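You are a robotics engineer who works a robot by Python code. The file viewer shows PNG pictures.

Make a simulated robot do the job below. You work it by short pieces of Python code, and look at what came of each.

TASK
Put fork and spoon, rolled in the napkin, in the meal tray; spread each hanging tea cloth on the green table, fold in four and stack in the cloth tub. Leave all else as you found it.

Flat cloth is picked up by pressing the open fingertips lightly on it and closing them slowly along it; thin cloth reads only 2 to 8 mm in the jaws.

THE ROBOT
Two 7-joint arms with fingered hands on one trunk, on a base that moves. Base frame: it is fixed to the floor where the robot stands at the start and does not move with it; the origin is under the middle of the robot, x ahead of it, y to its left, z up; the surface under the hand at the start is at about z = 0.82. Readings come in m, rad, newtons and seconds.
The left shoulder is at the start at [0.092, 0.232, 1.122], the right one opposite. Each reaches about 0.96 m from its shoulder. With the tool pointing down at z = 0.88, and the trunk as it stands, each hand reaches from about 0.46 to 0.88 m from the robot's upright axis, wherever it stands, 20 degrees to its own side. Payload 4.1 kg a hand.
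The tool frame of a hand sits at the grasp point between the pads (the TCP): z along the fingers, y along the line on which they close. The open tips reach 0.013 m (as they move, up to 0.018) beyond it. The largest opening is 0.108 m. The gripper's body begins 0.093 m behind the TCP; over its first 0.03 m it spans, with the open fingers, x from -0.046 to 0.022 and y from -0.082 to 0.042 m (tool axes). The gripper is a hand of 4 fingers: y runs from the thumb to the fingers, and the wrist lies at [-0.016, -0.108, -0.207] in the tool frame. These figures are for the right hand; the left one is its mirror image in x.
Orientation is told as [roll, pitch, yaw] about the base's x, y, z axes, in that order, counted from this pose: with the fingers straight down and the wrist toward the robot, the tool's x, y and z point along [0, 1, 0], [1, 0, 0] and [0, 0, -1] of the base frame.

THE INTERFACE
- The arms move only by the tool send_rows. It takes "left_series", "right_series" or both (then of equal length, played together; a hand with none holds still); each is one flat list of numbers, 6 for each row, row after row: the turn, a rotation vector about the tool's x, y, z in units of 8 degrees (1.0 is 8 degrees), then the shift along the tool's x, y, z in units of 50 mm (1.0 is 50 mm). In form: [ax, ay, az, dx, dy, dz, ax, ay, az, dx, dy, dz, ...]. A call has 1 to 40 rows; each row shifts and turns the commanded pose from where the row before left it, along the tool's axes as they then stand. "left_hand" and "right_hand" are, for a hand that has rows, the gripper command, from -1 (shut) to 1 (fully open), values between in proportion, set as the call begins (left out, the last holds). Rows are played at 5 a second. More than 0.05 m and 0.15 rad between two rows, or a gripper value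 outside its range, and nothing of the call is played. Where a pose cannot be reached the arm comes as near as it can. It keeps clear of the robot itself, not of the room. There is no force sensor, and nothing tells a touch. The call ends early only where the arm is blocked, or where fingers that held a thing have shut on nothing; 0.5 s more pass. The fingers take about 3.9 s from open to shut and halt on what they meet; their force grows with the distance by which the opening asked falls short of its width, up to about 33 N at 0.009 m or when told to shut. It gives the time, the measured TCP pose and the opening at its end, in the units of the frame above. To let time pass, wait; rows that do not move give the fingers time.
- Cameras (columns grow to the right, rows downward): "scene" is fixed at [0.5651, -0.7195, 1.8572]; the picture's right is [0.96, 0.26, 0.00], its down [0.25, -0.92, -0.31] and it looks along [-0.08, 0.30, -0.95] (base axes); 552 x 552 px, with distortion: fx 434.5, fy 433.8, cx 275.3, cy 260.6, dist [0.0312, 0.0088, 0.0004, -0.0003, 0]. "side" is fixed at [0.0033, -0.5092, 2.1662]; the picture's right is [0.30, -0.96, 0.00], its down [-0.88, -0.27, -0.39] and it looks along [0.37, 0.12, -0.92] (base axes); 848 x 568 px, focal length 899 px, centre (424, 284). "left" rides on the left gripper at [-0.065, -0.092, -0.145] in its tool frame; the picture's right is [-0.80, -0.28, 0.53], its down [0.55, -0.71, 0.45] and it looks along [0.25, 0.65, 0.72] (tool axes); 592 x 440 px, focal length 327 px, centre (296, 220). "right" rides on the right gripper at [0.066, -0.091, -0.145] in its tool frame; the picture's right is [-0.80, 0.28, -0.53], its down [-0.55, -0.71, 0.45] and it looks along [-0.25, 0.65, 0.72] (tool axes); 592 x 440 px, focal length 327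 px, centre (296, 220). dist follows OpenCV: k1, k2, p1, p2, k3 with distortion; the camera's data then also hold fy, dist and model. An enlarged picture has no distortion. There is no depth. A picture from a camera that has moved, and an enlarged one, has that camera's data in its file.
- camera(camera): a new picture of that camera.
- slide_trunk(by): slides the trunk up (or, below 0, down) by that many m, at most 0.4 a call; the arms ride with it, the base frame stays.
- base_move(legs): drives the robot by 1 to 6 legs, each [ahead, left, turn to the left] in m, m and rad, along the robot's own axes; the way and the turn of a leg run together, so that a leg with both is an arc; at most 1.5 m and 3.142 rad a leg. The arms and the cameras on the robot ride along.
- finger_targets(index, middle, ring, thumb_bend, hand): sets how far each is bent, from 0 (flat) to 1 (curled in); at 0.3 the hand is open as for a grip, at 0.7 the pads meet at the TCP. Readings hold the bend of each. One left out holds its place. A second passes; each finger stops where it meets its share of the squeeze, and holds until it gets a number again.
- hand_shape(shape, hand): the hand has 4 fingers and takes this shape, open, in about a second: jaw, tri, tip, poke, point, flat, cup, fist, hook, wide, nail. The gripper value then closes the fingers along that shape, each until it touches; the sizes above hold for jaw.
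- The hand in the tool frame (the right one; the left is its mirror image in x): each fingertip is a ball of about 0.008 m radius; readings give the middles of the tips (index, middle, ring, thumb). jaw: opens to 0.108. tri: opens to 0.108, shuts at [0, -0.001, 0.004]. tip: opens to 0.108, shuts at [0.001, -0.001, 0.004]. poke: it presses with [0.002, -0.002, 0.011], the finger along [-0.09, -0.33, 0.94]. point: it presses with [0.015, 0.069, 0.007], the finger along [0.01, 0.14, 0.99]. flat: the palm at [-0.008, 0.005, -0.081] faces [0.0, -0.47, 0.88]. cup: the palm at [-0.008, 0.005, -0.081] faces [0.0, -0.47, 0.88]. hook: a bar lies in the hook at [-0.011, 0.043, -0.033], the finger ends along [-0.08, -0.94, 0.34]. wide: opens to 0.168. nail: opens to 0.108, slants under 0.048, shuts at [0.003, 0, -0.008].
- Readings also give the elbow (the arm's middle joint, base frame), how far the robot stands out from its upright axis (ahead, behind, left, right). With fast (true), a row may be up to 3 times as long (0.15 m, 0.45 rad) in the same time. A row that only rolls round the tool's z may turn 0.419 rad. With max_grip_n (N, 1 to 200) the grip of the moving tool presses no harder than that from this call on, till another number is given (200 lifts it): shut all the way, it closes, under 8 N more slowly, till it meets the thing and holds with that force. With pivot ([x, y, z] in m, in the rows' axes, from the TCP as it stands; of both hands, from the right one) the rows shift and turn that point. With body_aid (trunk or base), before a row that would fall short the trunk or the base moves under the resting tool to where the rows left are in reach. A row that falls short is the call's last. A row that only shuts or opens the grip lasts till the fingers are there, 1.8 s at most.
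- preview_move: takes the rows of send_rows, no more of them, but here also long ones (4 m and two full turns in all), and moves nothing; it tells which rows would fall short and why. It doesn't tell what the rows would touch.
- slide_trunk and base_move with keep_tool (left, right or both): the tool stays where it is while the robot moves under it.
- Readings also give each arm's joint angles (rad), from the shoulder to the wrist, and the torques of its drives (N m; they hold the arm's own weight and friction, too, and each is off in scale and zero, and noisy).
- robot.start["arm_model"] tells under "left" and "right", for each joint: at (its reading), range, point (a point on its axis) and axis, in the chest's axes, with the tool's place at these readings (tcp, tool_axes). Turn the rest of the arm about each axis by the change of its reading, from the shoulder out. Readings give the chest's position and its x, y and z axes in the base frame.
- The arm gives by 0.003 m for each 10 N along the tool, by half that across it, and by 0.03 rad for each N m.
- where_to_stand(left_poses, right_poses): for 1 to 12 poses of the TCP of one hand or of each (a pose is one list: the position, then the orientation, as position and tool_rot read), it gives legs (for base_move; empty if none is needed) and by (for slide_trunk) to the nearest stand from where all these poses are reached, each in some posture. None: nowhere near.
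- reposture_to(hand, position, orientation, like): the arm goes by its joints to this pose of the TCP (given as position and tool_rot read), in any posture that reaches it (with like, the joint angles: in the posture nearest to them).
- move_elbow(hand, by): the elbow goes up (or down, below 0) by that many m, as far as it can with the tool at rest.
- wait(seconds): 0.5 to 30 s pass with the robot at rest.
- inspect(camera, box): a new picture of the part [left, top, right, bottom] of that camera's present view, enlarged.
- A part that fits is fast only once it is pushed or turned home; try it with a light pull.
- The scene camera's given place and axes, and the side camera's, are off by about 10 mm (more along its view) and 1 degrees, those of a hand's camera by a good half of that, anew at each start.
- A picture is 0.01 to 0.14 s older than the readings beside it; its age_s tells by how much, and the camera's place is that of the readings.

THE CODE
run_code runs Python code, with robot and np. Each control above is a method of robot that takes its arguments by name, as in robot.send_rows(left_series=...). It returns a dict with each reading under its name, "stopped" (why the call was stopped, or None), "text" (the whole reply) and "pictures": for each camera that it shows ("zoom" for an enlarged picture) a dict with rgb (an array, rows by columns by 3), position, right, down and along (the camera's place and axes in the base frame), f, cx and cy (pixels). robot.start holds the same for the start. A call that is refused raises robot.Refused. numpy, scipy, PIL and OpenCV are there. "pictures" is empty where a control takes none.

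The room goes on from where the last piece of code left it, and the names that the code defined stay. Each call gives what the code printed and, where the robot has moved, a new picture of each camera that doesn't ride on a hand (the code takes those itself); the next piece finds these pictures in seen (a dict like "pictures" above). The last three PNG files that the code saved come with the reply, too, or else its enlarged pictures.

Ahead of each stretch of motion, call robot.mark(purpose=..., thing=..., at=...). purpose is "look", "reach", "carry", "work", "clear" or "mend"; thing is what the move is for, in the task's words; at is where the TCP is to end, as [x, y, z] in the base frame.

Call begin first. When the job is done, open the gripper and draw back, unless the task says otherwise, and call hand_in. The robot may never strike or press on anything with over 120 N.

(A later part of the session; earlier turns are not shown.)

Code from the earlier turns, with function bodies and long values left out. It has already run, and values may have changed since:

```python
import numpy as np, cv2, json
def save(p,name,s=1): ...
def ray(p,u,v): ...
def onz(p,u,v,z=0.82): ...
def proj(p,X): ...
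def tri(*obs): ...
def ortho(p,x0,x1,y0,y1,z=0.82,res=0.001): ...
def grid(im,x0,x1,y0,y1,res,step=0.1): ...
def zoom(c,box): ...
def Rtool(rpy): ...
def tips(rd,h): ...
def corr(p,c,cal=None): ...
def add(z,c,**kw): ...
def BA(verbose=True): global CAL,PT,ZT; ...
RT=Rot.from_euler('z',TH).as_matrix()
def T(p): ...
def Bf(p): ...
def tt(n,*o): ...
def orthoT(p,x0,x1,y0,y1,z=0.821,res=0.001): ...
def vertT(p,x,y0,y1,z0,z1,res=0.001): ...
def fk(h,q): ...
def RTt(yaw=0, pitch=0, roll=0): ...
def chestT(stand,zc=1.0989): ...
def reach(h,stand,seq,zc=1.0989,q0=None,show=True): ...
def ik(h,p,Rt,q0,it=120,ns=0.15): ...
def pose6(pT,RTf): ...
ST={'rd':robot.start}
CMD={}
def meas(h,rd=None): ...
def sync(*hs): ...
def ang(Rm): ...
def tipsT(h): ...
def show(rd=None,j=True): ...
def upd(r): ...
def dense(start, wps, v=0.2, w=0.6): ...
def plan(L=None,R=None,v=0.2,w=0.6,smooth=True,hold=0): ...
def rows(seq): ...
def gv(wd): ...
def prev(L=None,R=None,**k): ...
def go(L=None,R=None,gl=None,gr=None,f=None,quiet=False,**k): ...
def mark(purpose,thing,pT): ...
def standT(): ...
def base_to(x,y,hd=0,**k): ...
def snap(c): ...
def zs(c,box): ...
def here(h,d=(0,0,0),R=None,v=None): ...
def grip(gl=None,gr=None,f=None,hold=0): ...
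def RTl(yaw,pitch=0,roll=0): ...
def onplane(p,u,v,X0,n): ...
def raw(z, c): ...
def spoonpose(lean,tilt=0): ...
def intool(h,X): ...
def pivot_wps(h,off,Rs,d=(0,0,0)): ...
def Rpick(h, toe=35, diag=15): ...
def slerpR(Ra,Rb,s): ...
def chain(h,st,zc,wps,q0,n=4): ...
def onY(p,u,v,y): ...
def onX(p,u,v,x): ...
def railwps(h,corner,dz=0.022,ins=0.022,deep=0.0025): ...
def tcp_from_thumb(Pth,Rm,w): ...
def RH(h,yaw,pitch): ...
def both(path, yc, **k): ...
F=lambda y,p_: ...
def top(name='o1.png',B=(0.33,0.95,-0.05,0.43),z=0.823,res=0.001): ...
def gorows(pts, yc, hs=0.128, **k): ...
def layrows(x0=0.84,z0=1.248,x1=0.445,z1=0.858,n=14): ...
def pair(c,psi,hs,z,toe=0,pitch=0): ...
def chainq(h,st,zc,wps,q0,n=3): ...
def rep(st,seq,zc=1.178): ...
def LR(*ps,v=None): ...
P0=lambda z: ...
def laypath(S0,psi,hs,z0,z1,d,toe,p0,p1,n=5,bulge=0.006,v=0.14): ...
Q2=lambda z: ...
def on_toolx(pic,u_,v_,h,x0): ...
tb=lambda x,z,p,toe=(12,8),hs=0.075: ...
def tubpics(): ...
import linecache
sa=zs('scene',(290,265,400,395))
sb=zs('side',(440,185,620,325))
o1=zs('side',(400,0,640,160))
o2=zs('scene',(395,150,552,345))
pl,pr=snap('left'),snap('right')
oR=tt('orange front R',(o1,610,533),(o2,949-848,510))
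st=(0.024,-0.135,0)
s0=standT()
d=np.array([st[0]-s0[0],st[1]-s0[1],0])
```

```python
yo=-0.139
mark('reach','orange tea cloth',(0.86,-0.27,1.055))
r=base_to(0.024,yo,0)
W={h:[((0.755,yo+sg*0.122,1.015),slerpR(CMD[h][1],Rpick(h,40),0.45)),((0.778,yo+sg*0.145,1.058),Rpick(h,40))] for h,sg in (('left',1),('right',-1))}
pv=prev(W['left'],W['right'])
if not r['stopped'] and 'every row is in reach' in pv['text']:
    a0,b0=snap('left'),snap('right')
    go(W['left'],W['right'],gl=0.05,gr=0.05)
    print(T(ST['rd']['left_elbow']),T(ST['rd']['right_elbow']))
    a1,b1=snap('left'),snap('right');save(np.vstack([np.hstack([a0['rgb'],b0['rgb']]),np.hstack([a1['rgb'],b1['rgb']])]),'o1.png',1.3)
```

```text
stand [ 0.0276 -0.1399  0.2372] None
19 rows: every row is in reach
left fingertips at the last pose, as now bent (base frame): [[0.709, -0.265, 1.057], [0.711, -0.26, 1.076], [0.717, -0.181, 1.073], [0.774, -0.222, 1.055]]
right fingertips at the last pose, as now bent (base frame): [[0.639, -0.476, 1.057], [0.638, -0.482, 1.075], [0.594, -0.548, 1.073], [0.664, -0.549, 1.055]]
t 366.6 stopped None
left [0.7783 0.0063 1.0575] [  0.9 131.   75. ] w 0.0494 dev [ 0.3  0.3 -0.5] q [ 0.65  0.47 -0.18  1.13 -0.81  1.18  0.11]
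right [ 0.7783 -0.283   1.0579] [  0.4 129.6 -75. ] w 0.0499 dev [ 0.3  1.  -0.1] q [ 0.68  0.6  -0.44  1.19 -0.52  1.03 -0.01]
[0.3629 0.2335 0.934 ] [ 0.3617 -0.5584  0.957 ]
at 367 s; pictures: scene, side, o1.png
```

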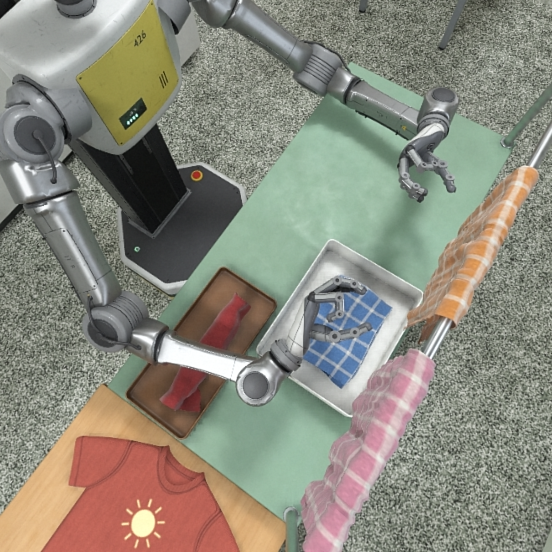

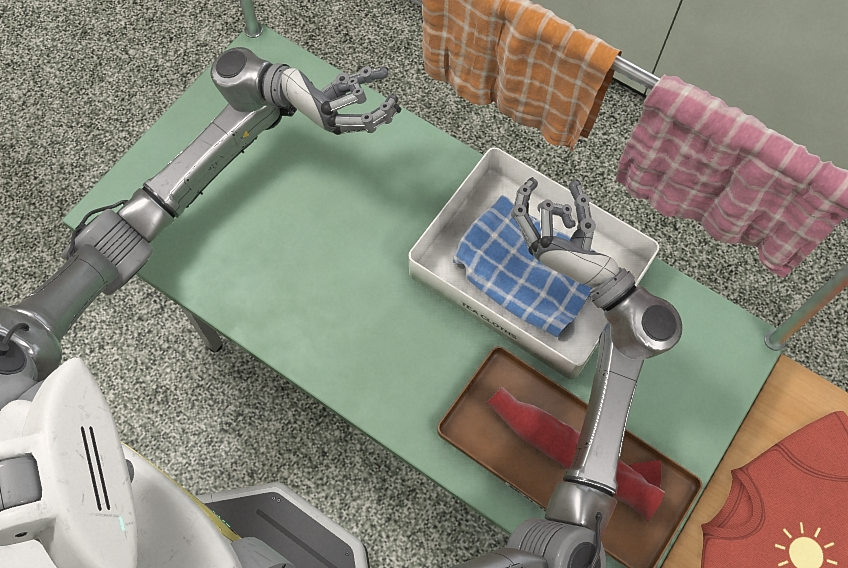

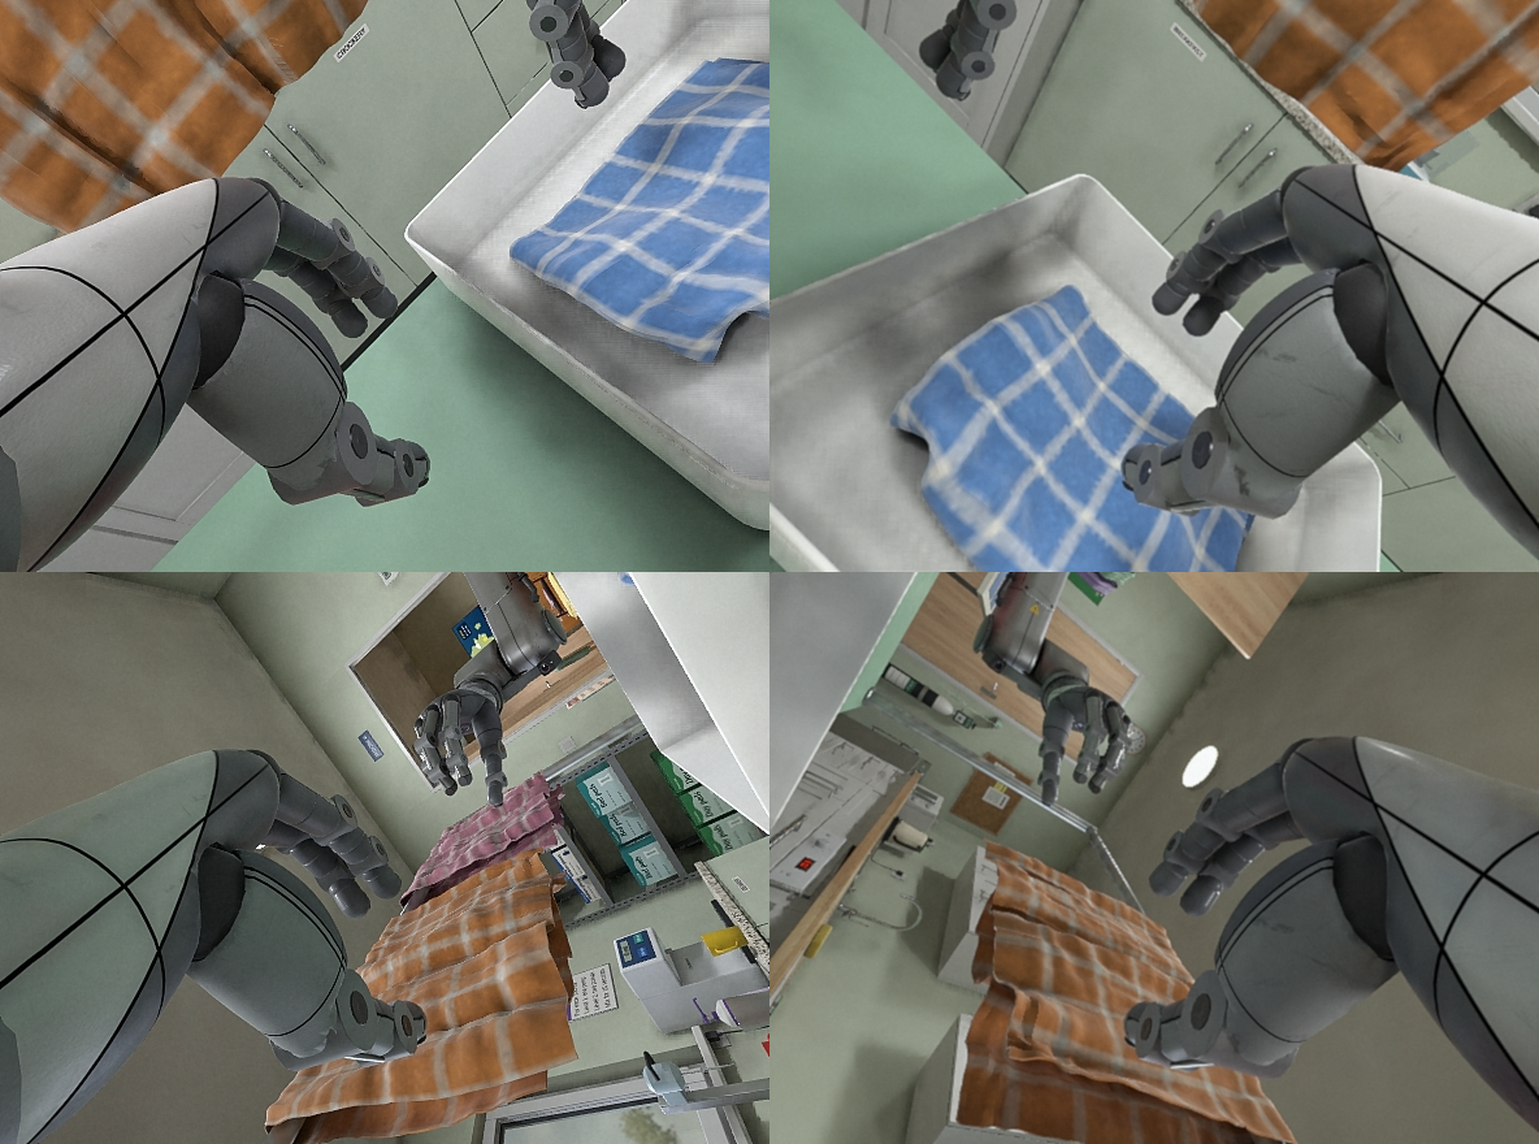

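```python
az=zs('left',(320,300,508,440));bz=zs('right',(120,300,308,440));c1=zs('side',(400,20,520,130));c2=zs('side',(540,90,640,160))
save(np.hstack([az['rgb'],bz['rgb']]),'o1.png',1.3);save(np.hstack([c1['rgb'],c2['rgb']]),'o2.png',0.9)
cL=tt('front L',(a1,578/1.3,(1060-572)/1.3),(o1,90,252))
for n_,p in (('cL',cL),('cR',oR)):
    for pic in (az,bz,c1,c2):
        try: print(n_,np.round(proj(pic,Bf(p)),0))
        except Exception as e: print(e)
```

```text
front L [ 0.8675 -0.003   1.0159] [0.0011, 0.0011]
cL [[394. 231.]]
cL [[ 136. -298.]]
cL [[244. 262.]]
cL [[-913. -157.]]
cR [[ 314. -272.]]
cR [[188. 225.]]
cR [[1004.  673.]]
cR [[280. 490.]]
at 367 s; pictures: o1.png, o2.png
```

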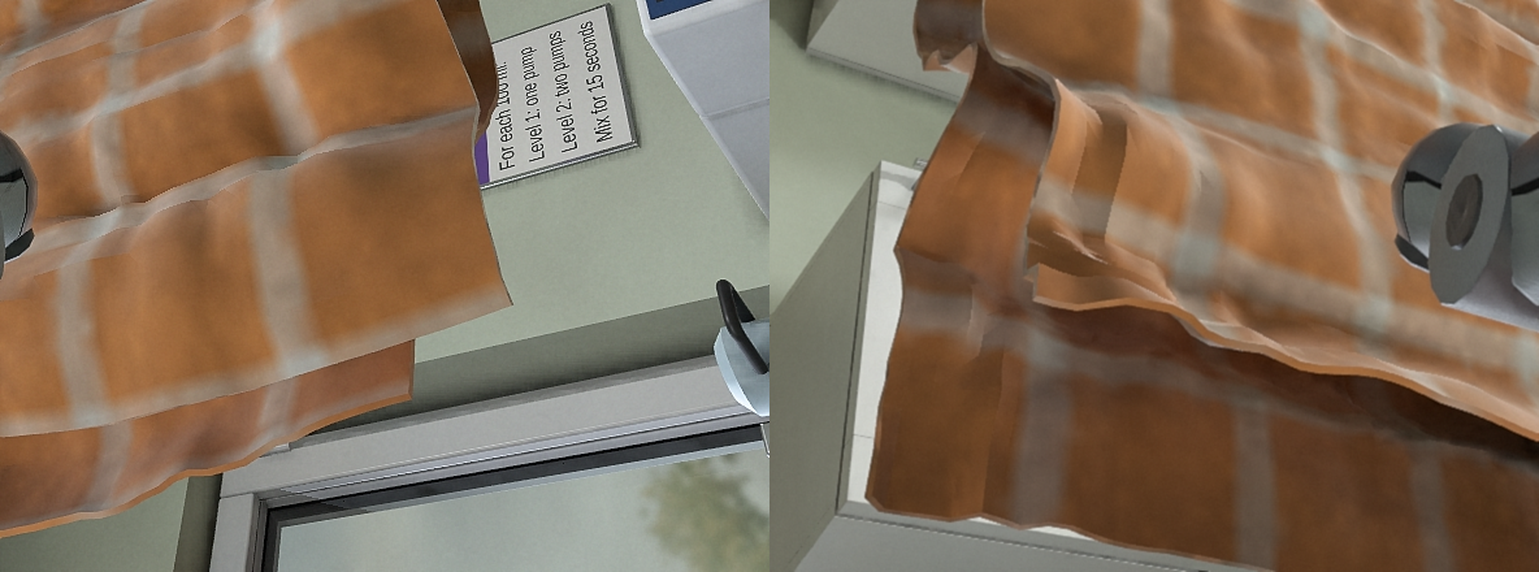

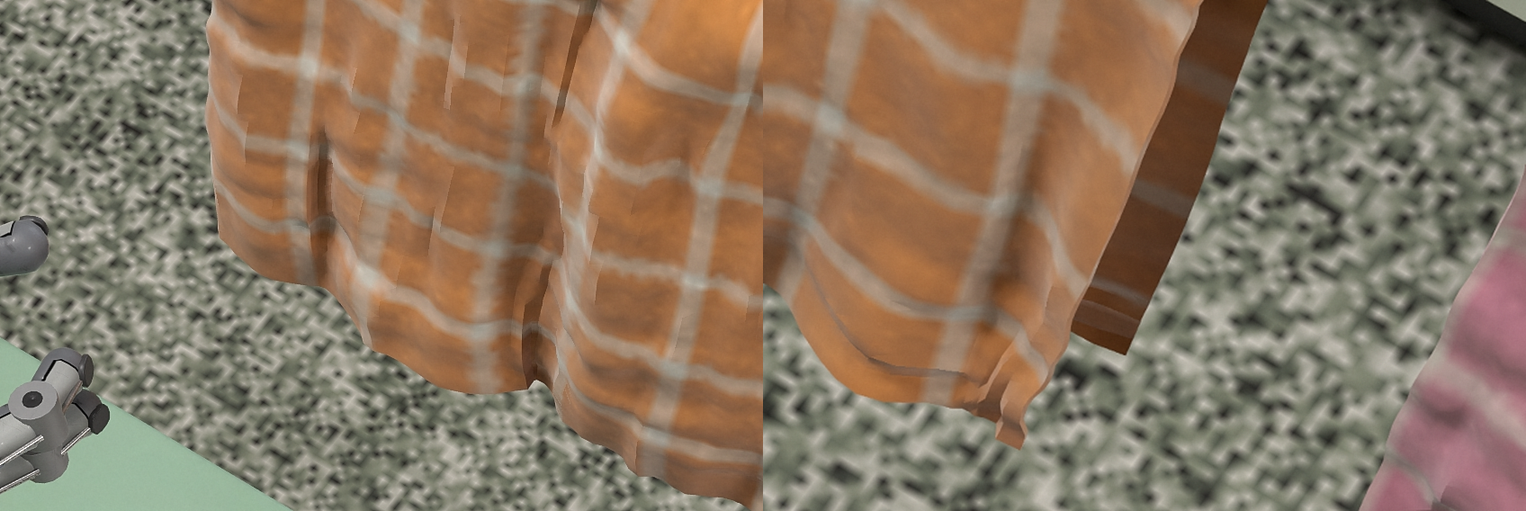

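```python
bz2=zs('right',(140,185,220,245));az2=zs('left',(385,195,465,255));save(np.hstack([az2['rgb'],bz2['rgb']]),'o1.png',1.2)
cL=tt('front L',(az,513/1.3,304/1.3),(c1,219/0.9,233/0.9))
tt('L edge 1st stripe',(az,305/1.3,368/1.3),(c1,216/0.9,185/0.9))
tt('L edge 2nd stripe',(az,90/1.3,425/1.3),(c1,210/0.9,95/0.9))
cR=tt('front R',(bz,(1036-770)/1.3,301/1.3),(c2,(1024-763)/0.9,448/0.9))
tt('R edge 1st stripe',(bz,(1205-770)/1.3,335/1.3),(c2,(1048-763)/0.9,368/0.9))
tt('R edge 2nd stripe',(bz,(1395-770)/1.3,380/1.3),(c2,(1090-763)/0.9,285/0.9))
tt('back R',(bz,(878-770)/1.3,510/1.3),(c2,(1127-763)/0.9,353/0.9))
print('back L',[T(onz(az,412/1.3,400/1.3,z)) for z in (1.02,1.03)])
for h,c in (('left',cL),('right',cR)): print(proj(az2,Bf(c)),proj(bz2,Bf(c)))
print(tipsT('left'),tipsT('right'))
```

```text
front L [ 0.8679 -0.0025  1.016 ] [0.0002, 0.0002]
L edge 1st stripe [ 0.8662 -0.0008  1.0466] [0.0025, 0.0025]
L edge 2nd stripe [0.8673 0.0018 1.087 ] [0.0007, 0.0007]
front R [ 0.8635 -0.2709  1.0359] [0.0001, 0.0001]
R edge 1st stripe [ 0.8635 -0.27    1.0648] [0.0009, 0.0009]
R edge 2nd stripe [ 0.8611 -0.2731  1.1   ] [0.0019, 0.0019]
back R [ 0.898  -0.2763  1.0317] [0.0008, 0.0008]
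back L [array([0.8491, 0.0282, 1.02  ]), array([0.8661, 0.0114, 1.03  ])]
[[ 445.1731 1317.499 ]] [[171.4639 149.5766]]
[[241.6578 126.3311]] [[ 331.4781 1385.6309]]
[[ 0.7605 -0.0232  1.0552]
 [ 0.7604 -0.0173  1.0744]
 [ 0.7377  0.0549  1.0728]
 [ 0.8019  0.0298  1.0545]] [[ 0.7615 -0.2529  1.0572]
 [ 0.76   -0.2588  1.0747]
 [ 0.7376 -0.3337  1.0719]
 [ 0.8012 -0.3058  1.0546]]
at 367 s; pictures: o1.png
```

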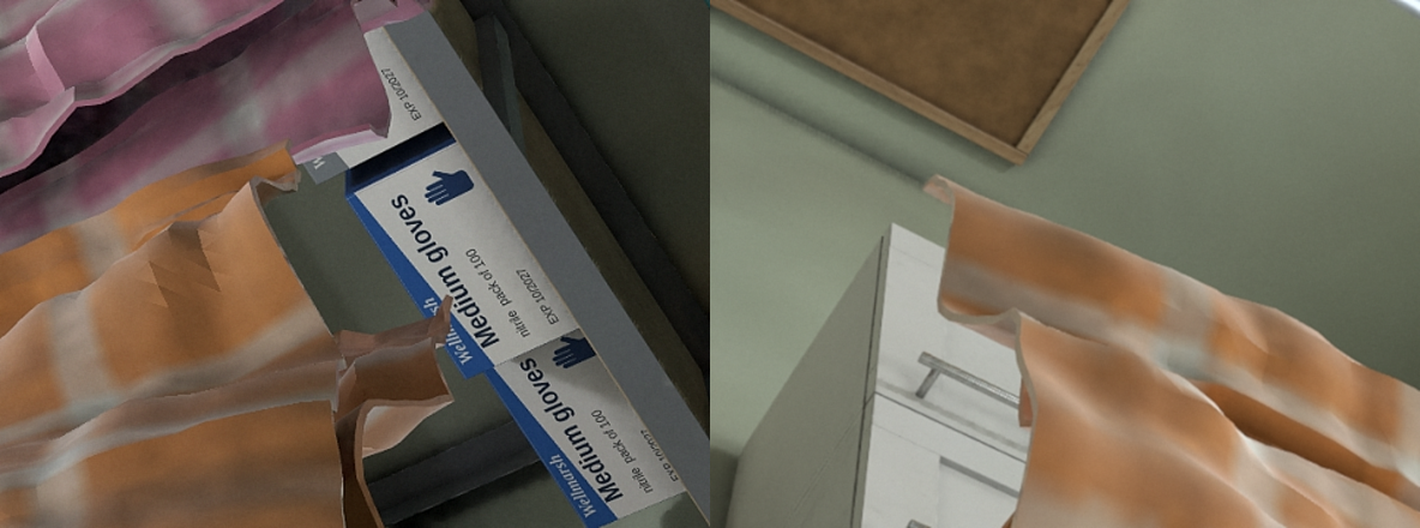

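```python
def repose(pic,h,pT,RTf):
    p,Rm=meas(h);q=dict(pic)
    M=RTf@Rm.T
    q['position']=Bf(np.array(pT)+M@(T(np.array(pic['position']))-p))
    for k in ('right','down','along'): q[k]=RT@(M@(RT.T@np.array(pic[k])))
    return q
old=repose(a1,'left',(0.7834,0.157,1.0505),RTt(-38,19.9,-0.2))
tt('front L check',(old,473/1.3,201/1.3),(az,513/1.3,304/1.3))
tt('back L',(old,443/1.3,175/1.3),(az,412/1.3,400/1.3))
# hem shape near the corners
print('L hem wave',T(onz(az,478/1.3,108/1.3,1.02)),tt('w',(az,478/1.3,108/1.3),(c1,313/0.9,286/0.9)))
print(tt('L first vertical stripe x 1st stripe',(az,300/1.3,158/1.3),(c1,297/0.9,226/0.9)))
print(tt('R first vertical stripe x 1st stripe',(bz,(1195-770)/1.3,258/1.3),(c2,(968-763)/0.9,313/0.9)))
```

```text
front L check [ 0.8687 -0.0046  1.0165] [0.0008, 0.0008]
back L [ 0.8859 -0.0087  1.0417] [0.0004, 0.0004]
w [ 0.8661 -0.0418  1.019 ] [0.0008, 0.0008]
L hem wave [ 0.8686 -0.0463  1.02  ] [ 0.8661 -0.0418  1.019 ]
L first vertical stripe x 1st stripe [ 0.8626 -0.0372  1.0501] [0.0019, 0.0019]
[ 0.8626 -0.0372  1.0501]
R first vertical stripe x 1st stripe [ 0.8647 -0.2515  1.0666] [0.0001, 0.0001]
[ 0.8647 -0.2515  1.0666]
at 367 s; pictures: none, as the robot has not moved
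```

```python
RL,RRr=Rpick('left',40),Rpick('right',40)
L=[((0.83,-0.001,1.042),RL,0.1),((0.8604,-0.0045,1.039),RL,0.05)]
R=[((0.83,-0.273,1.060),RRr,0.1),((0.859,-0.268,1.060),RRr,0.05)]
pv=prev(L,R)
if 'every row is in reach' in pv['text']: go(L,R)
print(T(ST['rd']['left_elbow']),T(ST['rd']['right_elbow']));print(tipsT('left'),tipsT('right'))
def railpics(box):
    az=zs('left',(220,180,500,400));bz=zs('right',(100,180,380,400));c1=zs('side',box)
    save(np.hstack([az['rgb'],bz['rgb']]),'o1.png',1.3);save(c1,'o2.png',1.3);return az,bz,c1
az,bz,c1=railpics((385,20,655,200))
```

```text
6 rows: every row is in reach
left fingertips at the last pose, as now bent (base frame): [[0.789, -0.298, 1.037], [0.791, -0.293, 1.056], [0.791, -0.217, 1.054], [0.844, -0.261, 1.036]]
right fingertips at the last pose, as now bent (base frame): [[0.723, -0.491, 1.059], [0.721, -0.496, 1.077], [0.676, -0.56, 1.075], [0.745, -0.555, 1.057]]
t 369.0 stopped None
left [ 0.8597 -0.0043  1.0389] [  0.9 131.   75. ] w 0.0494 dev [-0.7  0.2 -0.1] q [ 0.91  0.4  -0.24  0.6  -0.74  1.35 -0.11]
right [ 0.8595 -0.2677  1.0602] [  0.8 129.2 -75.1] w 0.0499 dev [0.5 0.3 0.2] q [ 0.92  0.49 -0.52  0.73 -0.46  1.2  -0.13]
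[0.4333 0.1831 0.997 ] [ 0.4304 -0.4955  1.008 ]
[[ 0.8419 -0.0337  1.0366]
 [ 0.8417 -0.0278  1.0558]
 [ 0.8191  0.0444  1.0542]
 [ 0.8833  0.0193  1.0359]] [[ 0.8427 -0.2376  1.0595]
 [ 0.8412 -0.2435  1.077 ]
 [ 0.8188 -0.3184  1.0744]
 [ 0.8824 -0.2905  1.0569]]
at 369 s; pictures: scene, side, o1.png, o2.png
```

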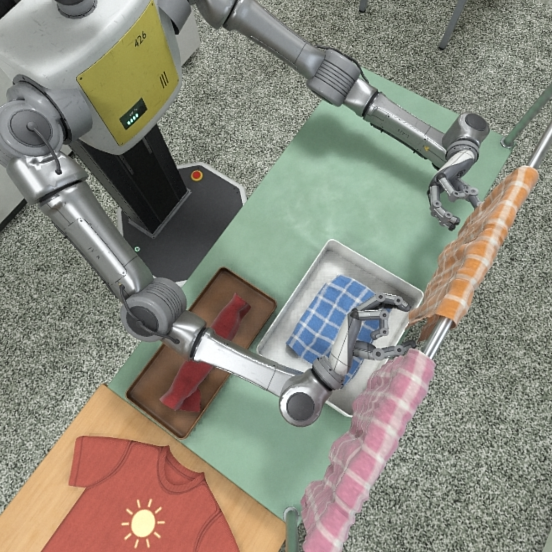

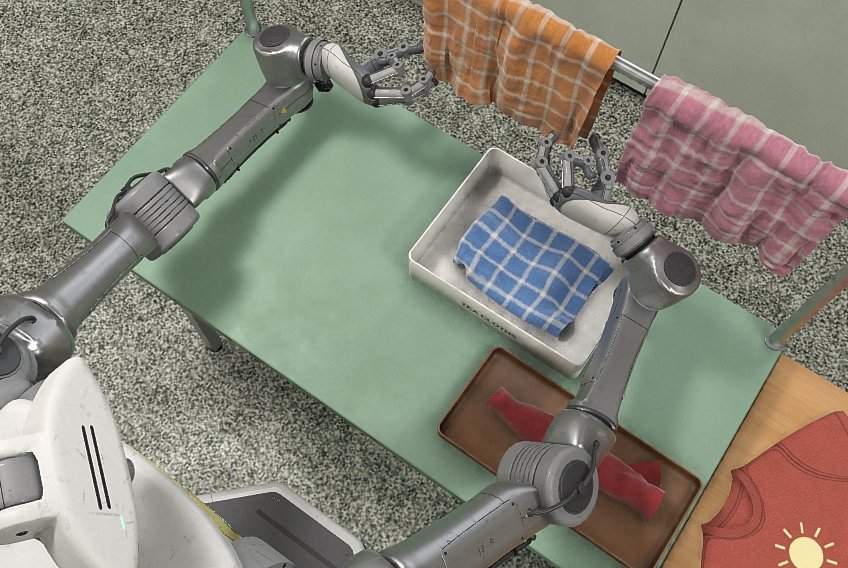

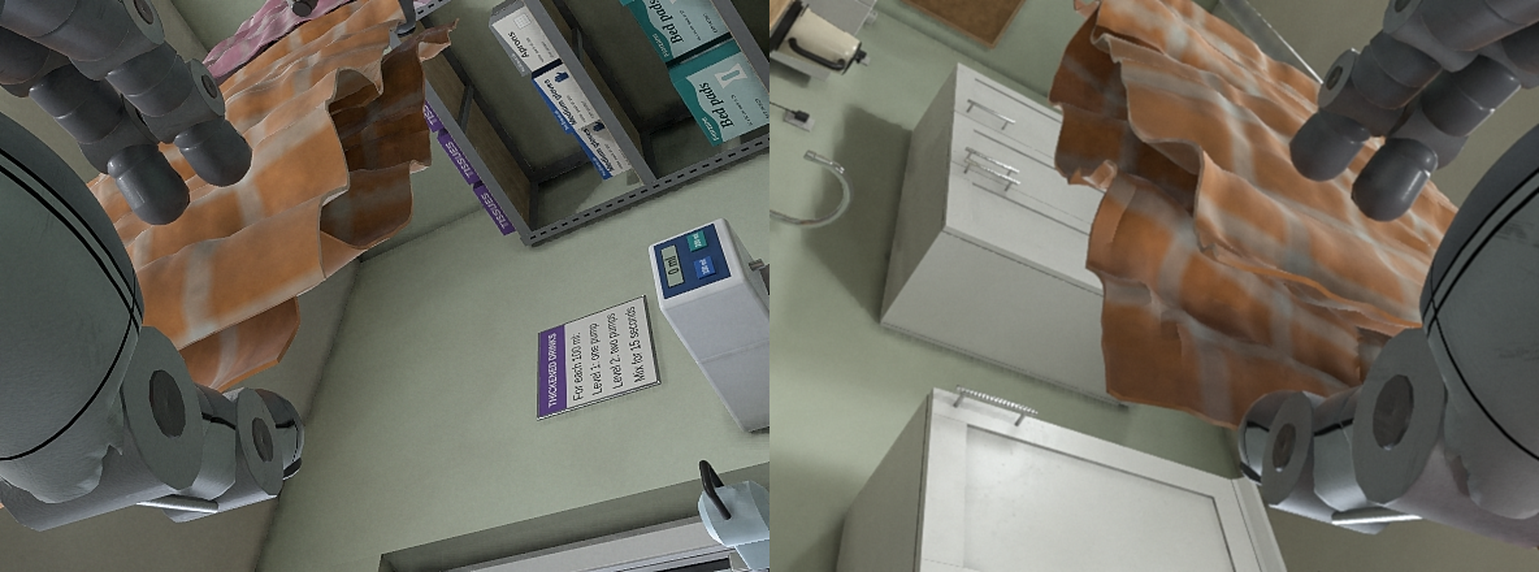

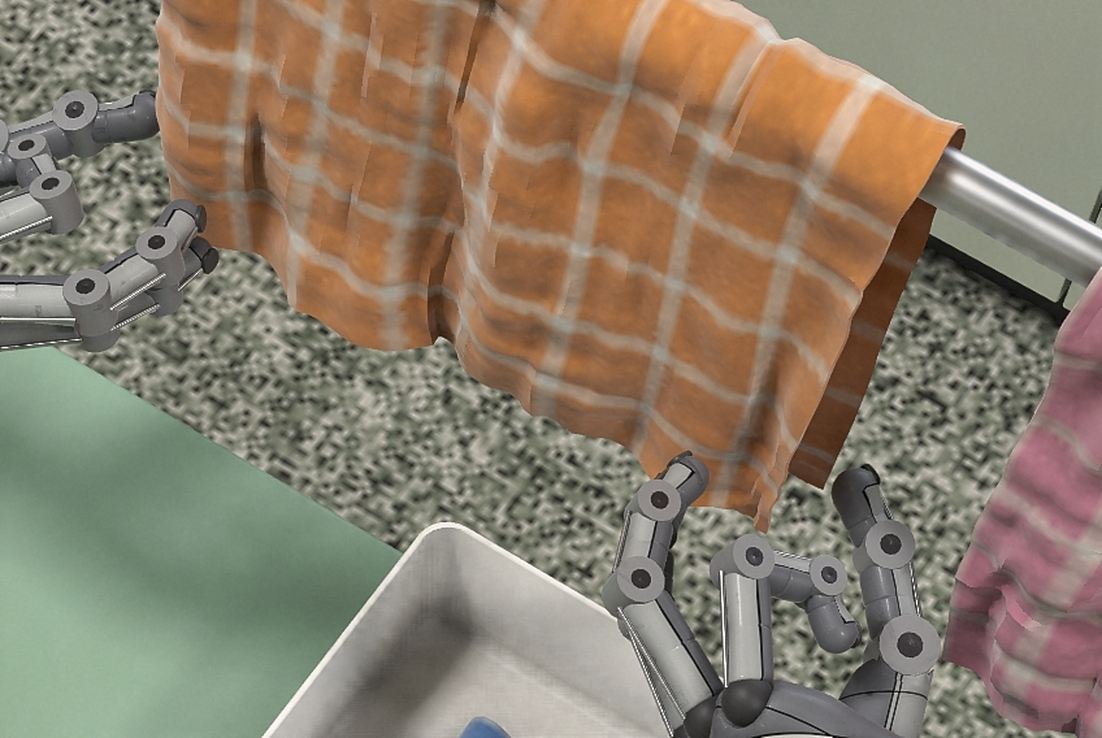

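```python
ok=go([((0.866,-0.0255,1.036),RL)],[((0.8645,-0.247,1.057),RRr)],gl=0,gr=0,f=20,v=0.012,hold=3)
print(ST['rd']['left_fingertips'],ST['rd']['right_fingertips'])
az,bz,c1=railpics((385,20,655,200))
```

```text
t 372.0 stopped None
left [ 0.8659 -0.0248  1.0364] [  0.9 131.   75. ] w 0.0 dev [-0.1  0.7  0.4] q [ 0.93  0.36 -0.25  0.56 -0.74  1.33 -0.13]
right [ 0.8649 -0.2472  1.0569] [  0.4 129.6 -75. ] w 0.0 dev [ 0.4 -0.2 -0.1] q [ 0.94  0.45 -0.52  0.7  -0.46  1.19 -0.14]
[[-0.0098, 0.0054, 0.0055], [0.0067, 0.0041, 0.004], [0.027, -0.0077, -0.0614], [-0.0015, -0.0063, 0.0036]] [[0.0101, 0.0015, 0.0041], [-0.0072, 0.0028, 0.0043], [-0.0272, -0.0079, -0.0616], [0.001, -0.0093, 0.0044]]
at 373 s; pictures: scene, side, o1.png, o2.png
```

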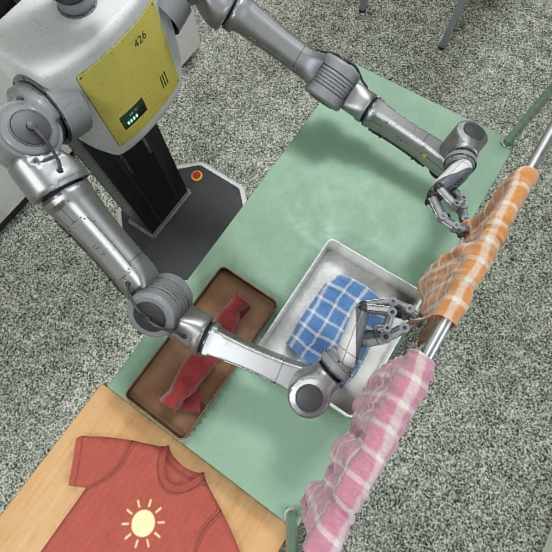

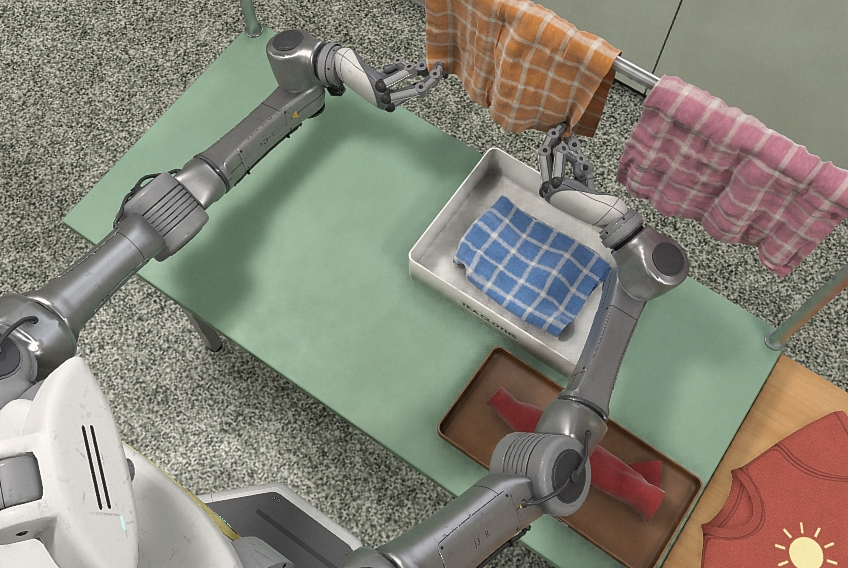

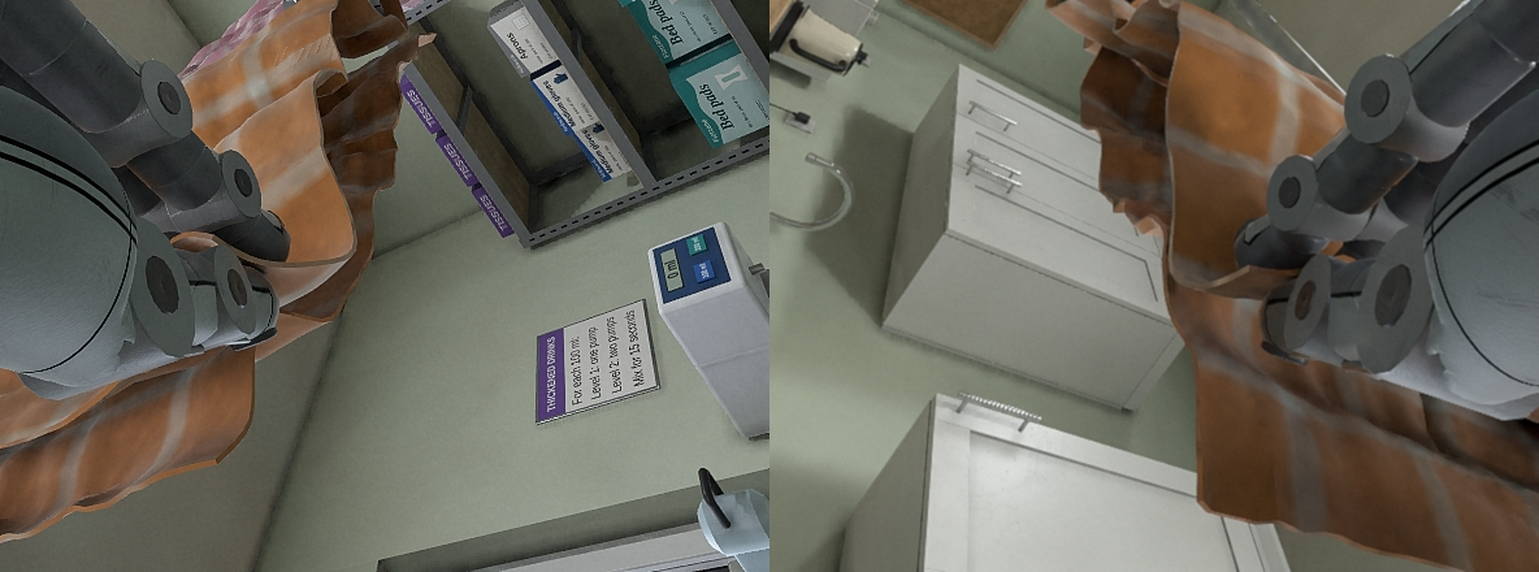

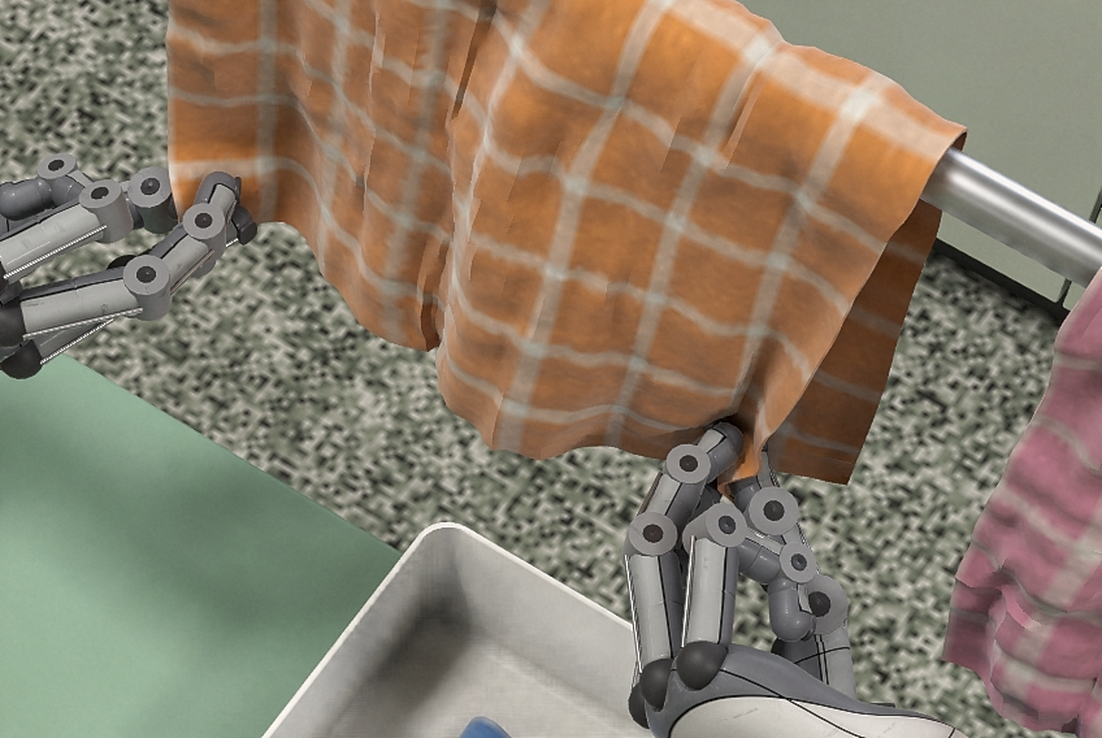

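```python
mid=lambda s:(lambda h:slerpR(Rpick(h,40),RH(h,50,55),s))
path=[(0.82,0.116,1.06,mid(0.08)),(0.76,0.12,1.10,mid(0.35)),(0.71,0.123,1.16,mid(0.7)),(0.68,0.125,1.24,mid(1)),(0.655,0.127,1.32,F(46,52)),(0.62,0.128,1.42,F(42,52))]
Lw,Rw=both(path,-0.138)
mark('carry','orange tea cloth',(0.85,0.057,1.28))
pv=prev(Lw,Rw)
for h,w in (('left',Lw),('right',Rw)): chain(h,standT(),1.18,[CMD[h]]+w,ST['rd'][h+'_joint angles'])
if 'every row is in reach' in pv['text']: ok=go(Lw,Rw,v=0.14,w=0.55)
print(T(ST['rd']['left_elbow']),T(ST['rd']['right_elbow']))
a=snap('left');b=snap('right');save(np.hstack([a['rgb'],b['rgb']]),'o1.png',1.3)
```

```text
18 rows: every row is in reach
left fingertips at the last pose, as now bent (base frame): [[0.582, -0.217, 1.422], [0.593, -0.206, 1.421], [0.579, -0.14, 1.46], [0.583, -0.205, 1.413]]
right fingertips at the last pose, as now bent (base frame): [[0.503, -0.434, 1.419], [0.513, -0.453, 1.42], [0.462, -0.496, 1.46], [0.503, -0.447, 1.412]]
   left [ 0.866  -0.0255  1.036 ] err 0.000 [ 0.97  0.38 -0.43  0.51 -0.56  1.31 -0.19] elb [0.44 0.17 1.01] wr [0.78 0.19 1.  ]
   left [ 0.82  -0.022  1.06 ] err 0.000 [ 0.82  0.59 -0.64  1.04 -0.31  0.97 -0.04] elb [0.4  0.26 0.99] wr [0.72 0.19 1.02]
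   left [ 0.76  -0.018  1.1  ] err 0.000 [ 0.7   0.78 -0.64  1.52 -0.22  0.55  0.38] elb [0.35 0.33 0.99] wr [0.64 0.18 1.07]
   left [ 0.71  -0.015  1.16 ] err 0.000 [ 0.75  1.02 -0.72  1.88 -0.07  0.12  0.92] elb [0.33 0.39 1.06] wr [0.58 0.18 1.16]
   left [ 0.68  -0.013  1.24 ] err 0.000 [ 1.04  1.27 -0.9   2.07  0.34 -0.13  1.23] elb [0.32 0.42 1.18] wr [0.54 0.17 1.27]
   left [ 0.655 -0.011  1.32 ] err 0.000 [ 1.29  1.39 -0.95  2.17  0.68 -0.32  1.13] elb [0.31 0.42 1.26] wr [0.51 0.17 1.36]
   left [ 0.62 -0.01  1.42] err 0.000 [ 1.47  1.41 -0.8   2.19  1.03 -0.57  0.99] elb [0.3  0.41 1.3 ] wr [0.46 0.16 1.46]
   right [ 0.8645 -0.247   1.057 ] err 0.000 [ 0.96  0.48 -0.63  0.66 -0.34  1.2  -0.19] elb [ 0.44 -0.48  1.02] wr [ 0.78 -0.46  1.02]
   right [ 0.82  -0.254  1.06 ] err 0.000 [ 0.82  0.64 -0.71  1.07 -0.21  0.94 -0.09] elb [ 0.4  -0.55  1.  ] wr [ 0.72 -0.46  1.02]
   right [ 0.76  -0.258  1.1  ] err 0.000 [ 0.7   0.81 -0.67  1.55 -0.14  0.53  0.32] elb [ 0.35 -0.61  1.  ] wr [ 0.64 -0.46  1.07]
   right [ 0.71  -0.261  1.16 ] err 0.000 [ 0.74  1.03 -0.71  1.9  -0.    0.1   0.85] elb [ 0.33 -0.66  1.06] wr [ 0.58 -0.45  1.16]
   right [ 0.68  -0.263  1.24 ] err 0.000 [ 1.02  1.28 -0.87  2.08  0.37 -0.14  1.2 ] elb [ 0.32 -0.69  1.18] wr [ 0.54 -0.45  1.27]
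   right [ 0.655 -0.265  1.32 ] err 0.000 [ 1.27  1.4  -0.92  2.18  0.69 -0.32  1.12] elb [ 0.31 -0.7   1.26] wr [ 0.51 -0.44  1.36]
   right [ 0.62  -0.266  1.42 ] err 0.000 [ 1.45  1.42 -0.79  2.2   1.03 -0.57  0.99] elb [ 0.3  -0.69  1.3 ] wr [ 0.46 -0.43  1.46]
t 378.8 stopped None
left [ 0.6187 -0.0104  1.4212] [-41.9  51.8   0.1] w 0.0 dev [-1.3 -0.4  1.2] q [ 2.35  1.55 -1.99  1.94 -0.59  0.05  2.73]
right [ 0.6197 -0.2657  1.4216] [41.9 51.7  0. ] w 0.0 dev [-0.3  0.3  1.6] q [ 2.14  1.55 -1.71  2.16  0.55 -0.23  1.57]
[0.226  0.3945 1.413 ] [ 0.2434 -0.6873  1.392 ]
at 380 s; pictures: scene, side, o1.png
```

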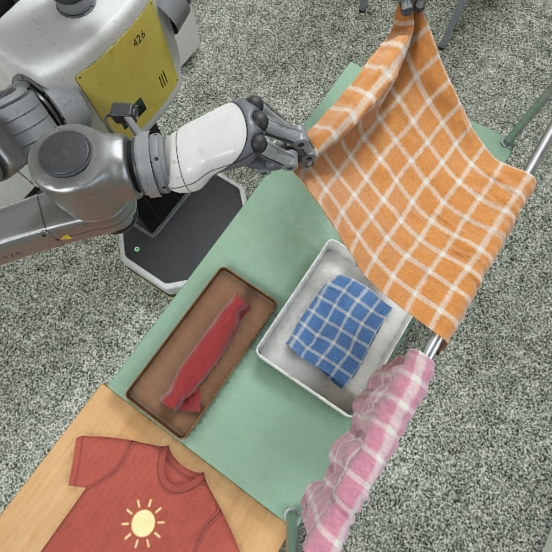

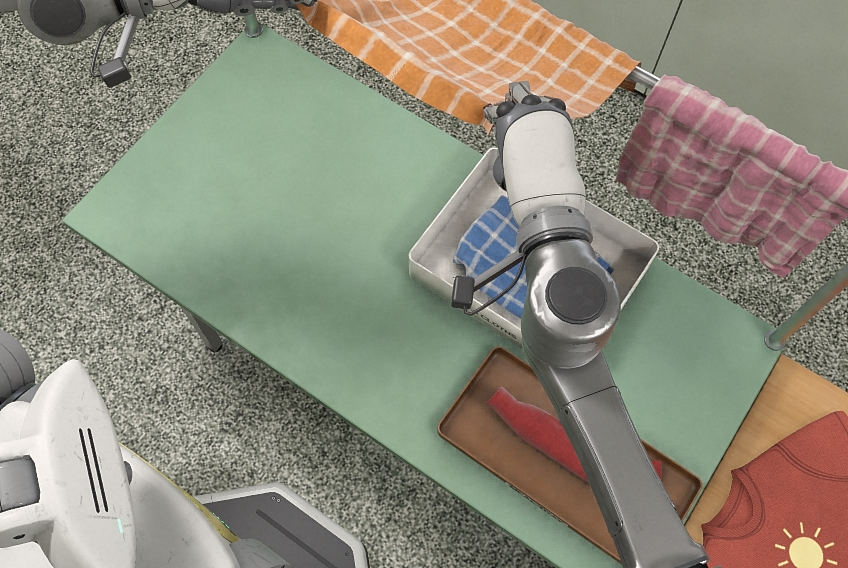

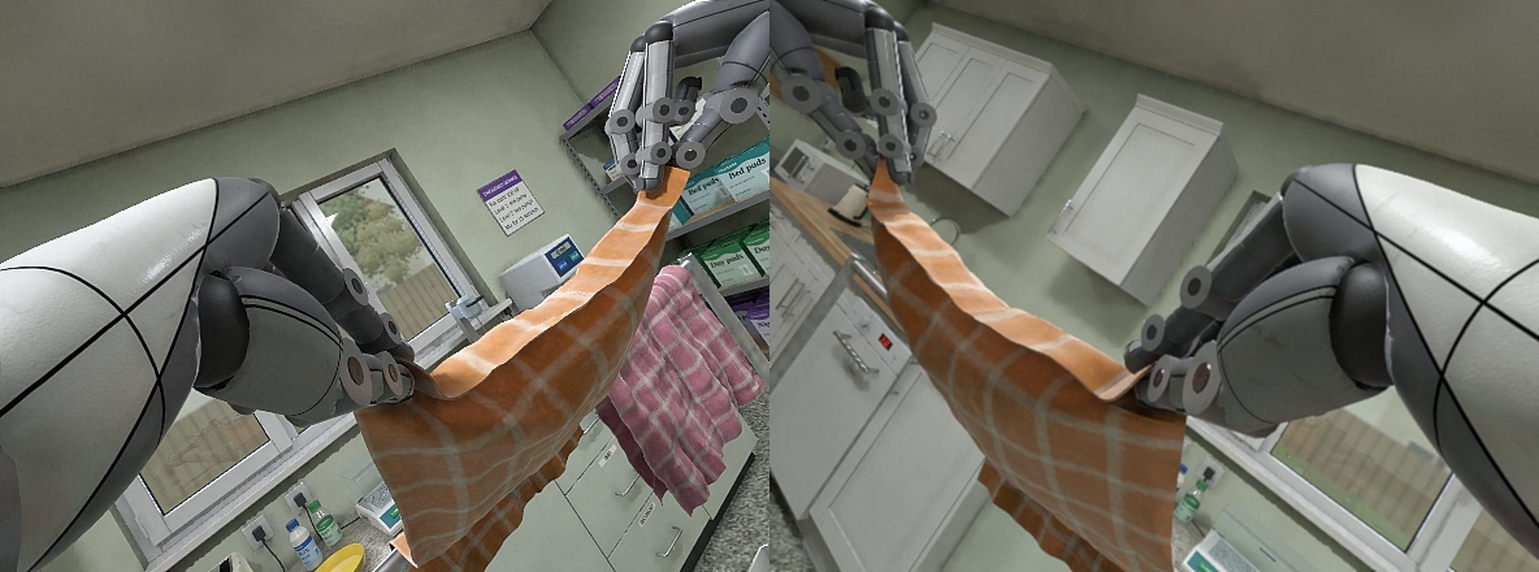

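```python
r=base_to(-0.10,0.185,0);show();print(ST['rd']['chest position'])
a=snap('left');b=snap('right');save(np.hstack([a['rgb'],b['rgb']]),'o1.png',1.3)
def chainsim(xs,zs_,c=0.8,L=0.43,lag=0.2):
    n=20;ds=L/n;x=np.zeros(n+1)+xs[0];v=np.zeros(n+1);dt=0.002;tq=np.arange(len(xs))*0.2
    Tn=9.81*(L-(np.arange(n)+0.5)*ds);out=[];top_=xs[0];zt=zs_[0]
    for k in range(int((tq[-1]+0.6)/dt)):
        t=k*dt;top_+=(np.interp(t-0.12,tq,xs)-top_)*dt/0.12;zt+=(np.interp(t-0.12,tq,zs_)-zt)*dt/0.12;x[0]=top_
        f=Tn*np.diff(x)/ds;acc=np.zeros(n+1);acc[1:-1]=np.diff(f)/ds;acc[-1]=-f[-1]/(ds/2)
        acc[1:-1]+=0.004*np.diff(v,2)/ds**2;acc[-1]+=-0.004*(v[-1]-v[-2])/ds**2*2
        v+=(acc-c*v)*dt;v[0]=0;x[1:]+=v[1:]*dt
        if zt-0.425<0.8215: return x[-1],v[-1],t
    return x[-1],v[-1],None
x0=CMD['right'][0][0]
vs=np.array([0.05,0.10,0.15,0.19,0.22,0.22,0.22,0.21,0.19,0.16,0.11]);xs=x0+np.cumsum(np.r_[0,vs])*(0.866-x0)/vs.sum()
zz=1.42+(1.28-1.42)*np.interp((xs-x0)/(0.866-x0),[0,0.9,1],[0,0.95,1])
lay=layrows()
for extra in ([],[(0.866,1.277)]):
    X_=np.r_[xs,[e[0] for e in extra],[l[0] for l in lay]];Z_=np.r_[zz,[e[1] for e in extra],[l[1] for l in lay]]
    print(extra,[np.round(chainsim(X_,Z_,c)[:2],3) for c in (0.3,1,2.5)])
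X_=np.r_[0.844,0.865,0.866,[l[0] for l in lay]];Z_=np.r_[1.266,1.281,1.279,[l[1] for l in lay]]
print('old',[np.round(chainsim(X_,Z_,c)[:2],3) for c in (0.3,1,2.5)])
```

```text
stand [-0.1001  0.1828 -0.5649] None
t 382.4 stopped None
left [0.495  0.3105 1.4212] [-42.3  51.8   0.1] w 0.0 dev [0. 0. 0.] q [ 2.35  1.55 -1.99  1.94 -0.59  0.05  2.73]
right [0.4946 0.0556 1.4216] [41.5 51.7  0. ] w 0.0 dev [0. 0. 0.] q [ 2.14  1.55 -1.71  2.16  0.55 -0.23  1.57]
[-0.0332, 0.2021, 1.181]
[] [array([ 0.892, -0.03 ]), array([0.89 , 0.008]), array([0.884, 0.049])]
[(0.866, 1.277)] [array([ 0.87 , -0.206]), array([ 0.876, -0.165]), array([ 0.88 , -0.101])]
old [array([ 0.893, -0.05 ]), array([ 0.888, -0.035]), array([ 0.88 , -0.009])]
at 383 s; pictures: scene, side, o1.png
```

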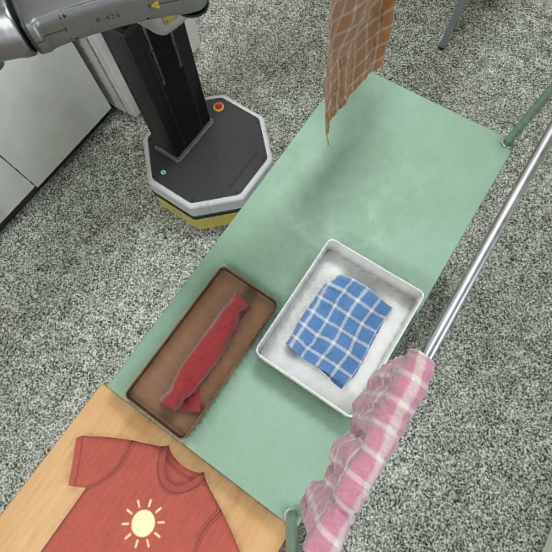

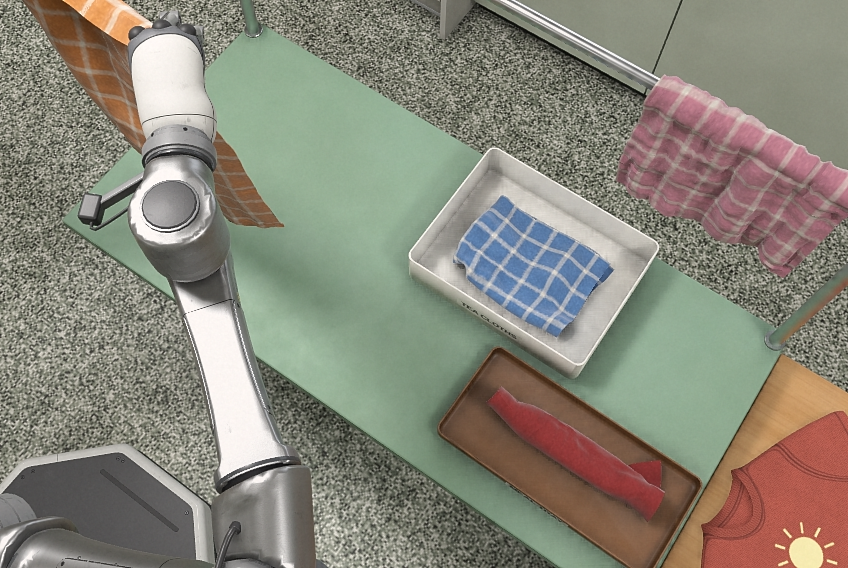

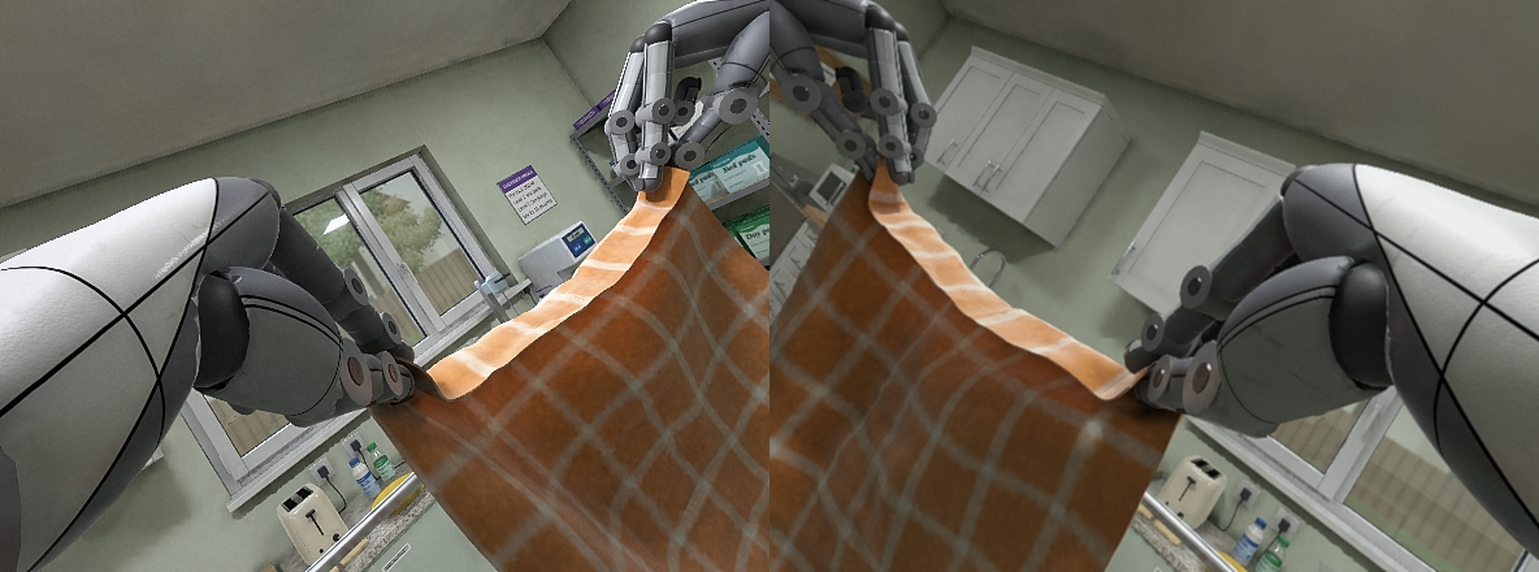

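```python
show();print(standT())
sa=zs('scene',(280,0,440,160));sb=zs('side',(10,0,400,262));save(np.hstack([sa['rgb'],sb['rgb'][:552]]),'o1.png')
a=snap('left');b=snap('right');save(np.hstack([a['rgb'],b['rgb']]),'o2.png',1.3)
```

```text
t 382.4 stopped None
left [0.495  0.3105 1.4212] [-42.3  51.8   0.1] w 0.0 dev [0. 0. 0.] q [ 2.35  1.55 -1.99  1.94 -0.59  0.05  2.73]
right [0.4946 0.0556 1.4216] [41.5 51.7  0. ] w 0.0 dev [0. 0. 0.] q [ 2.14  1.55 -1.71  2.16  0.55 -0.23  1.57]
[-0.1001  0.1828 -0.5649]
at 386 s; pictures: o1.png, o2.png
```

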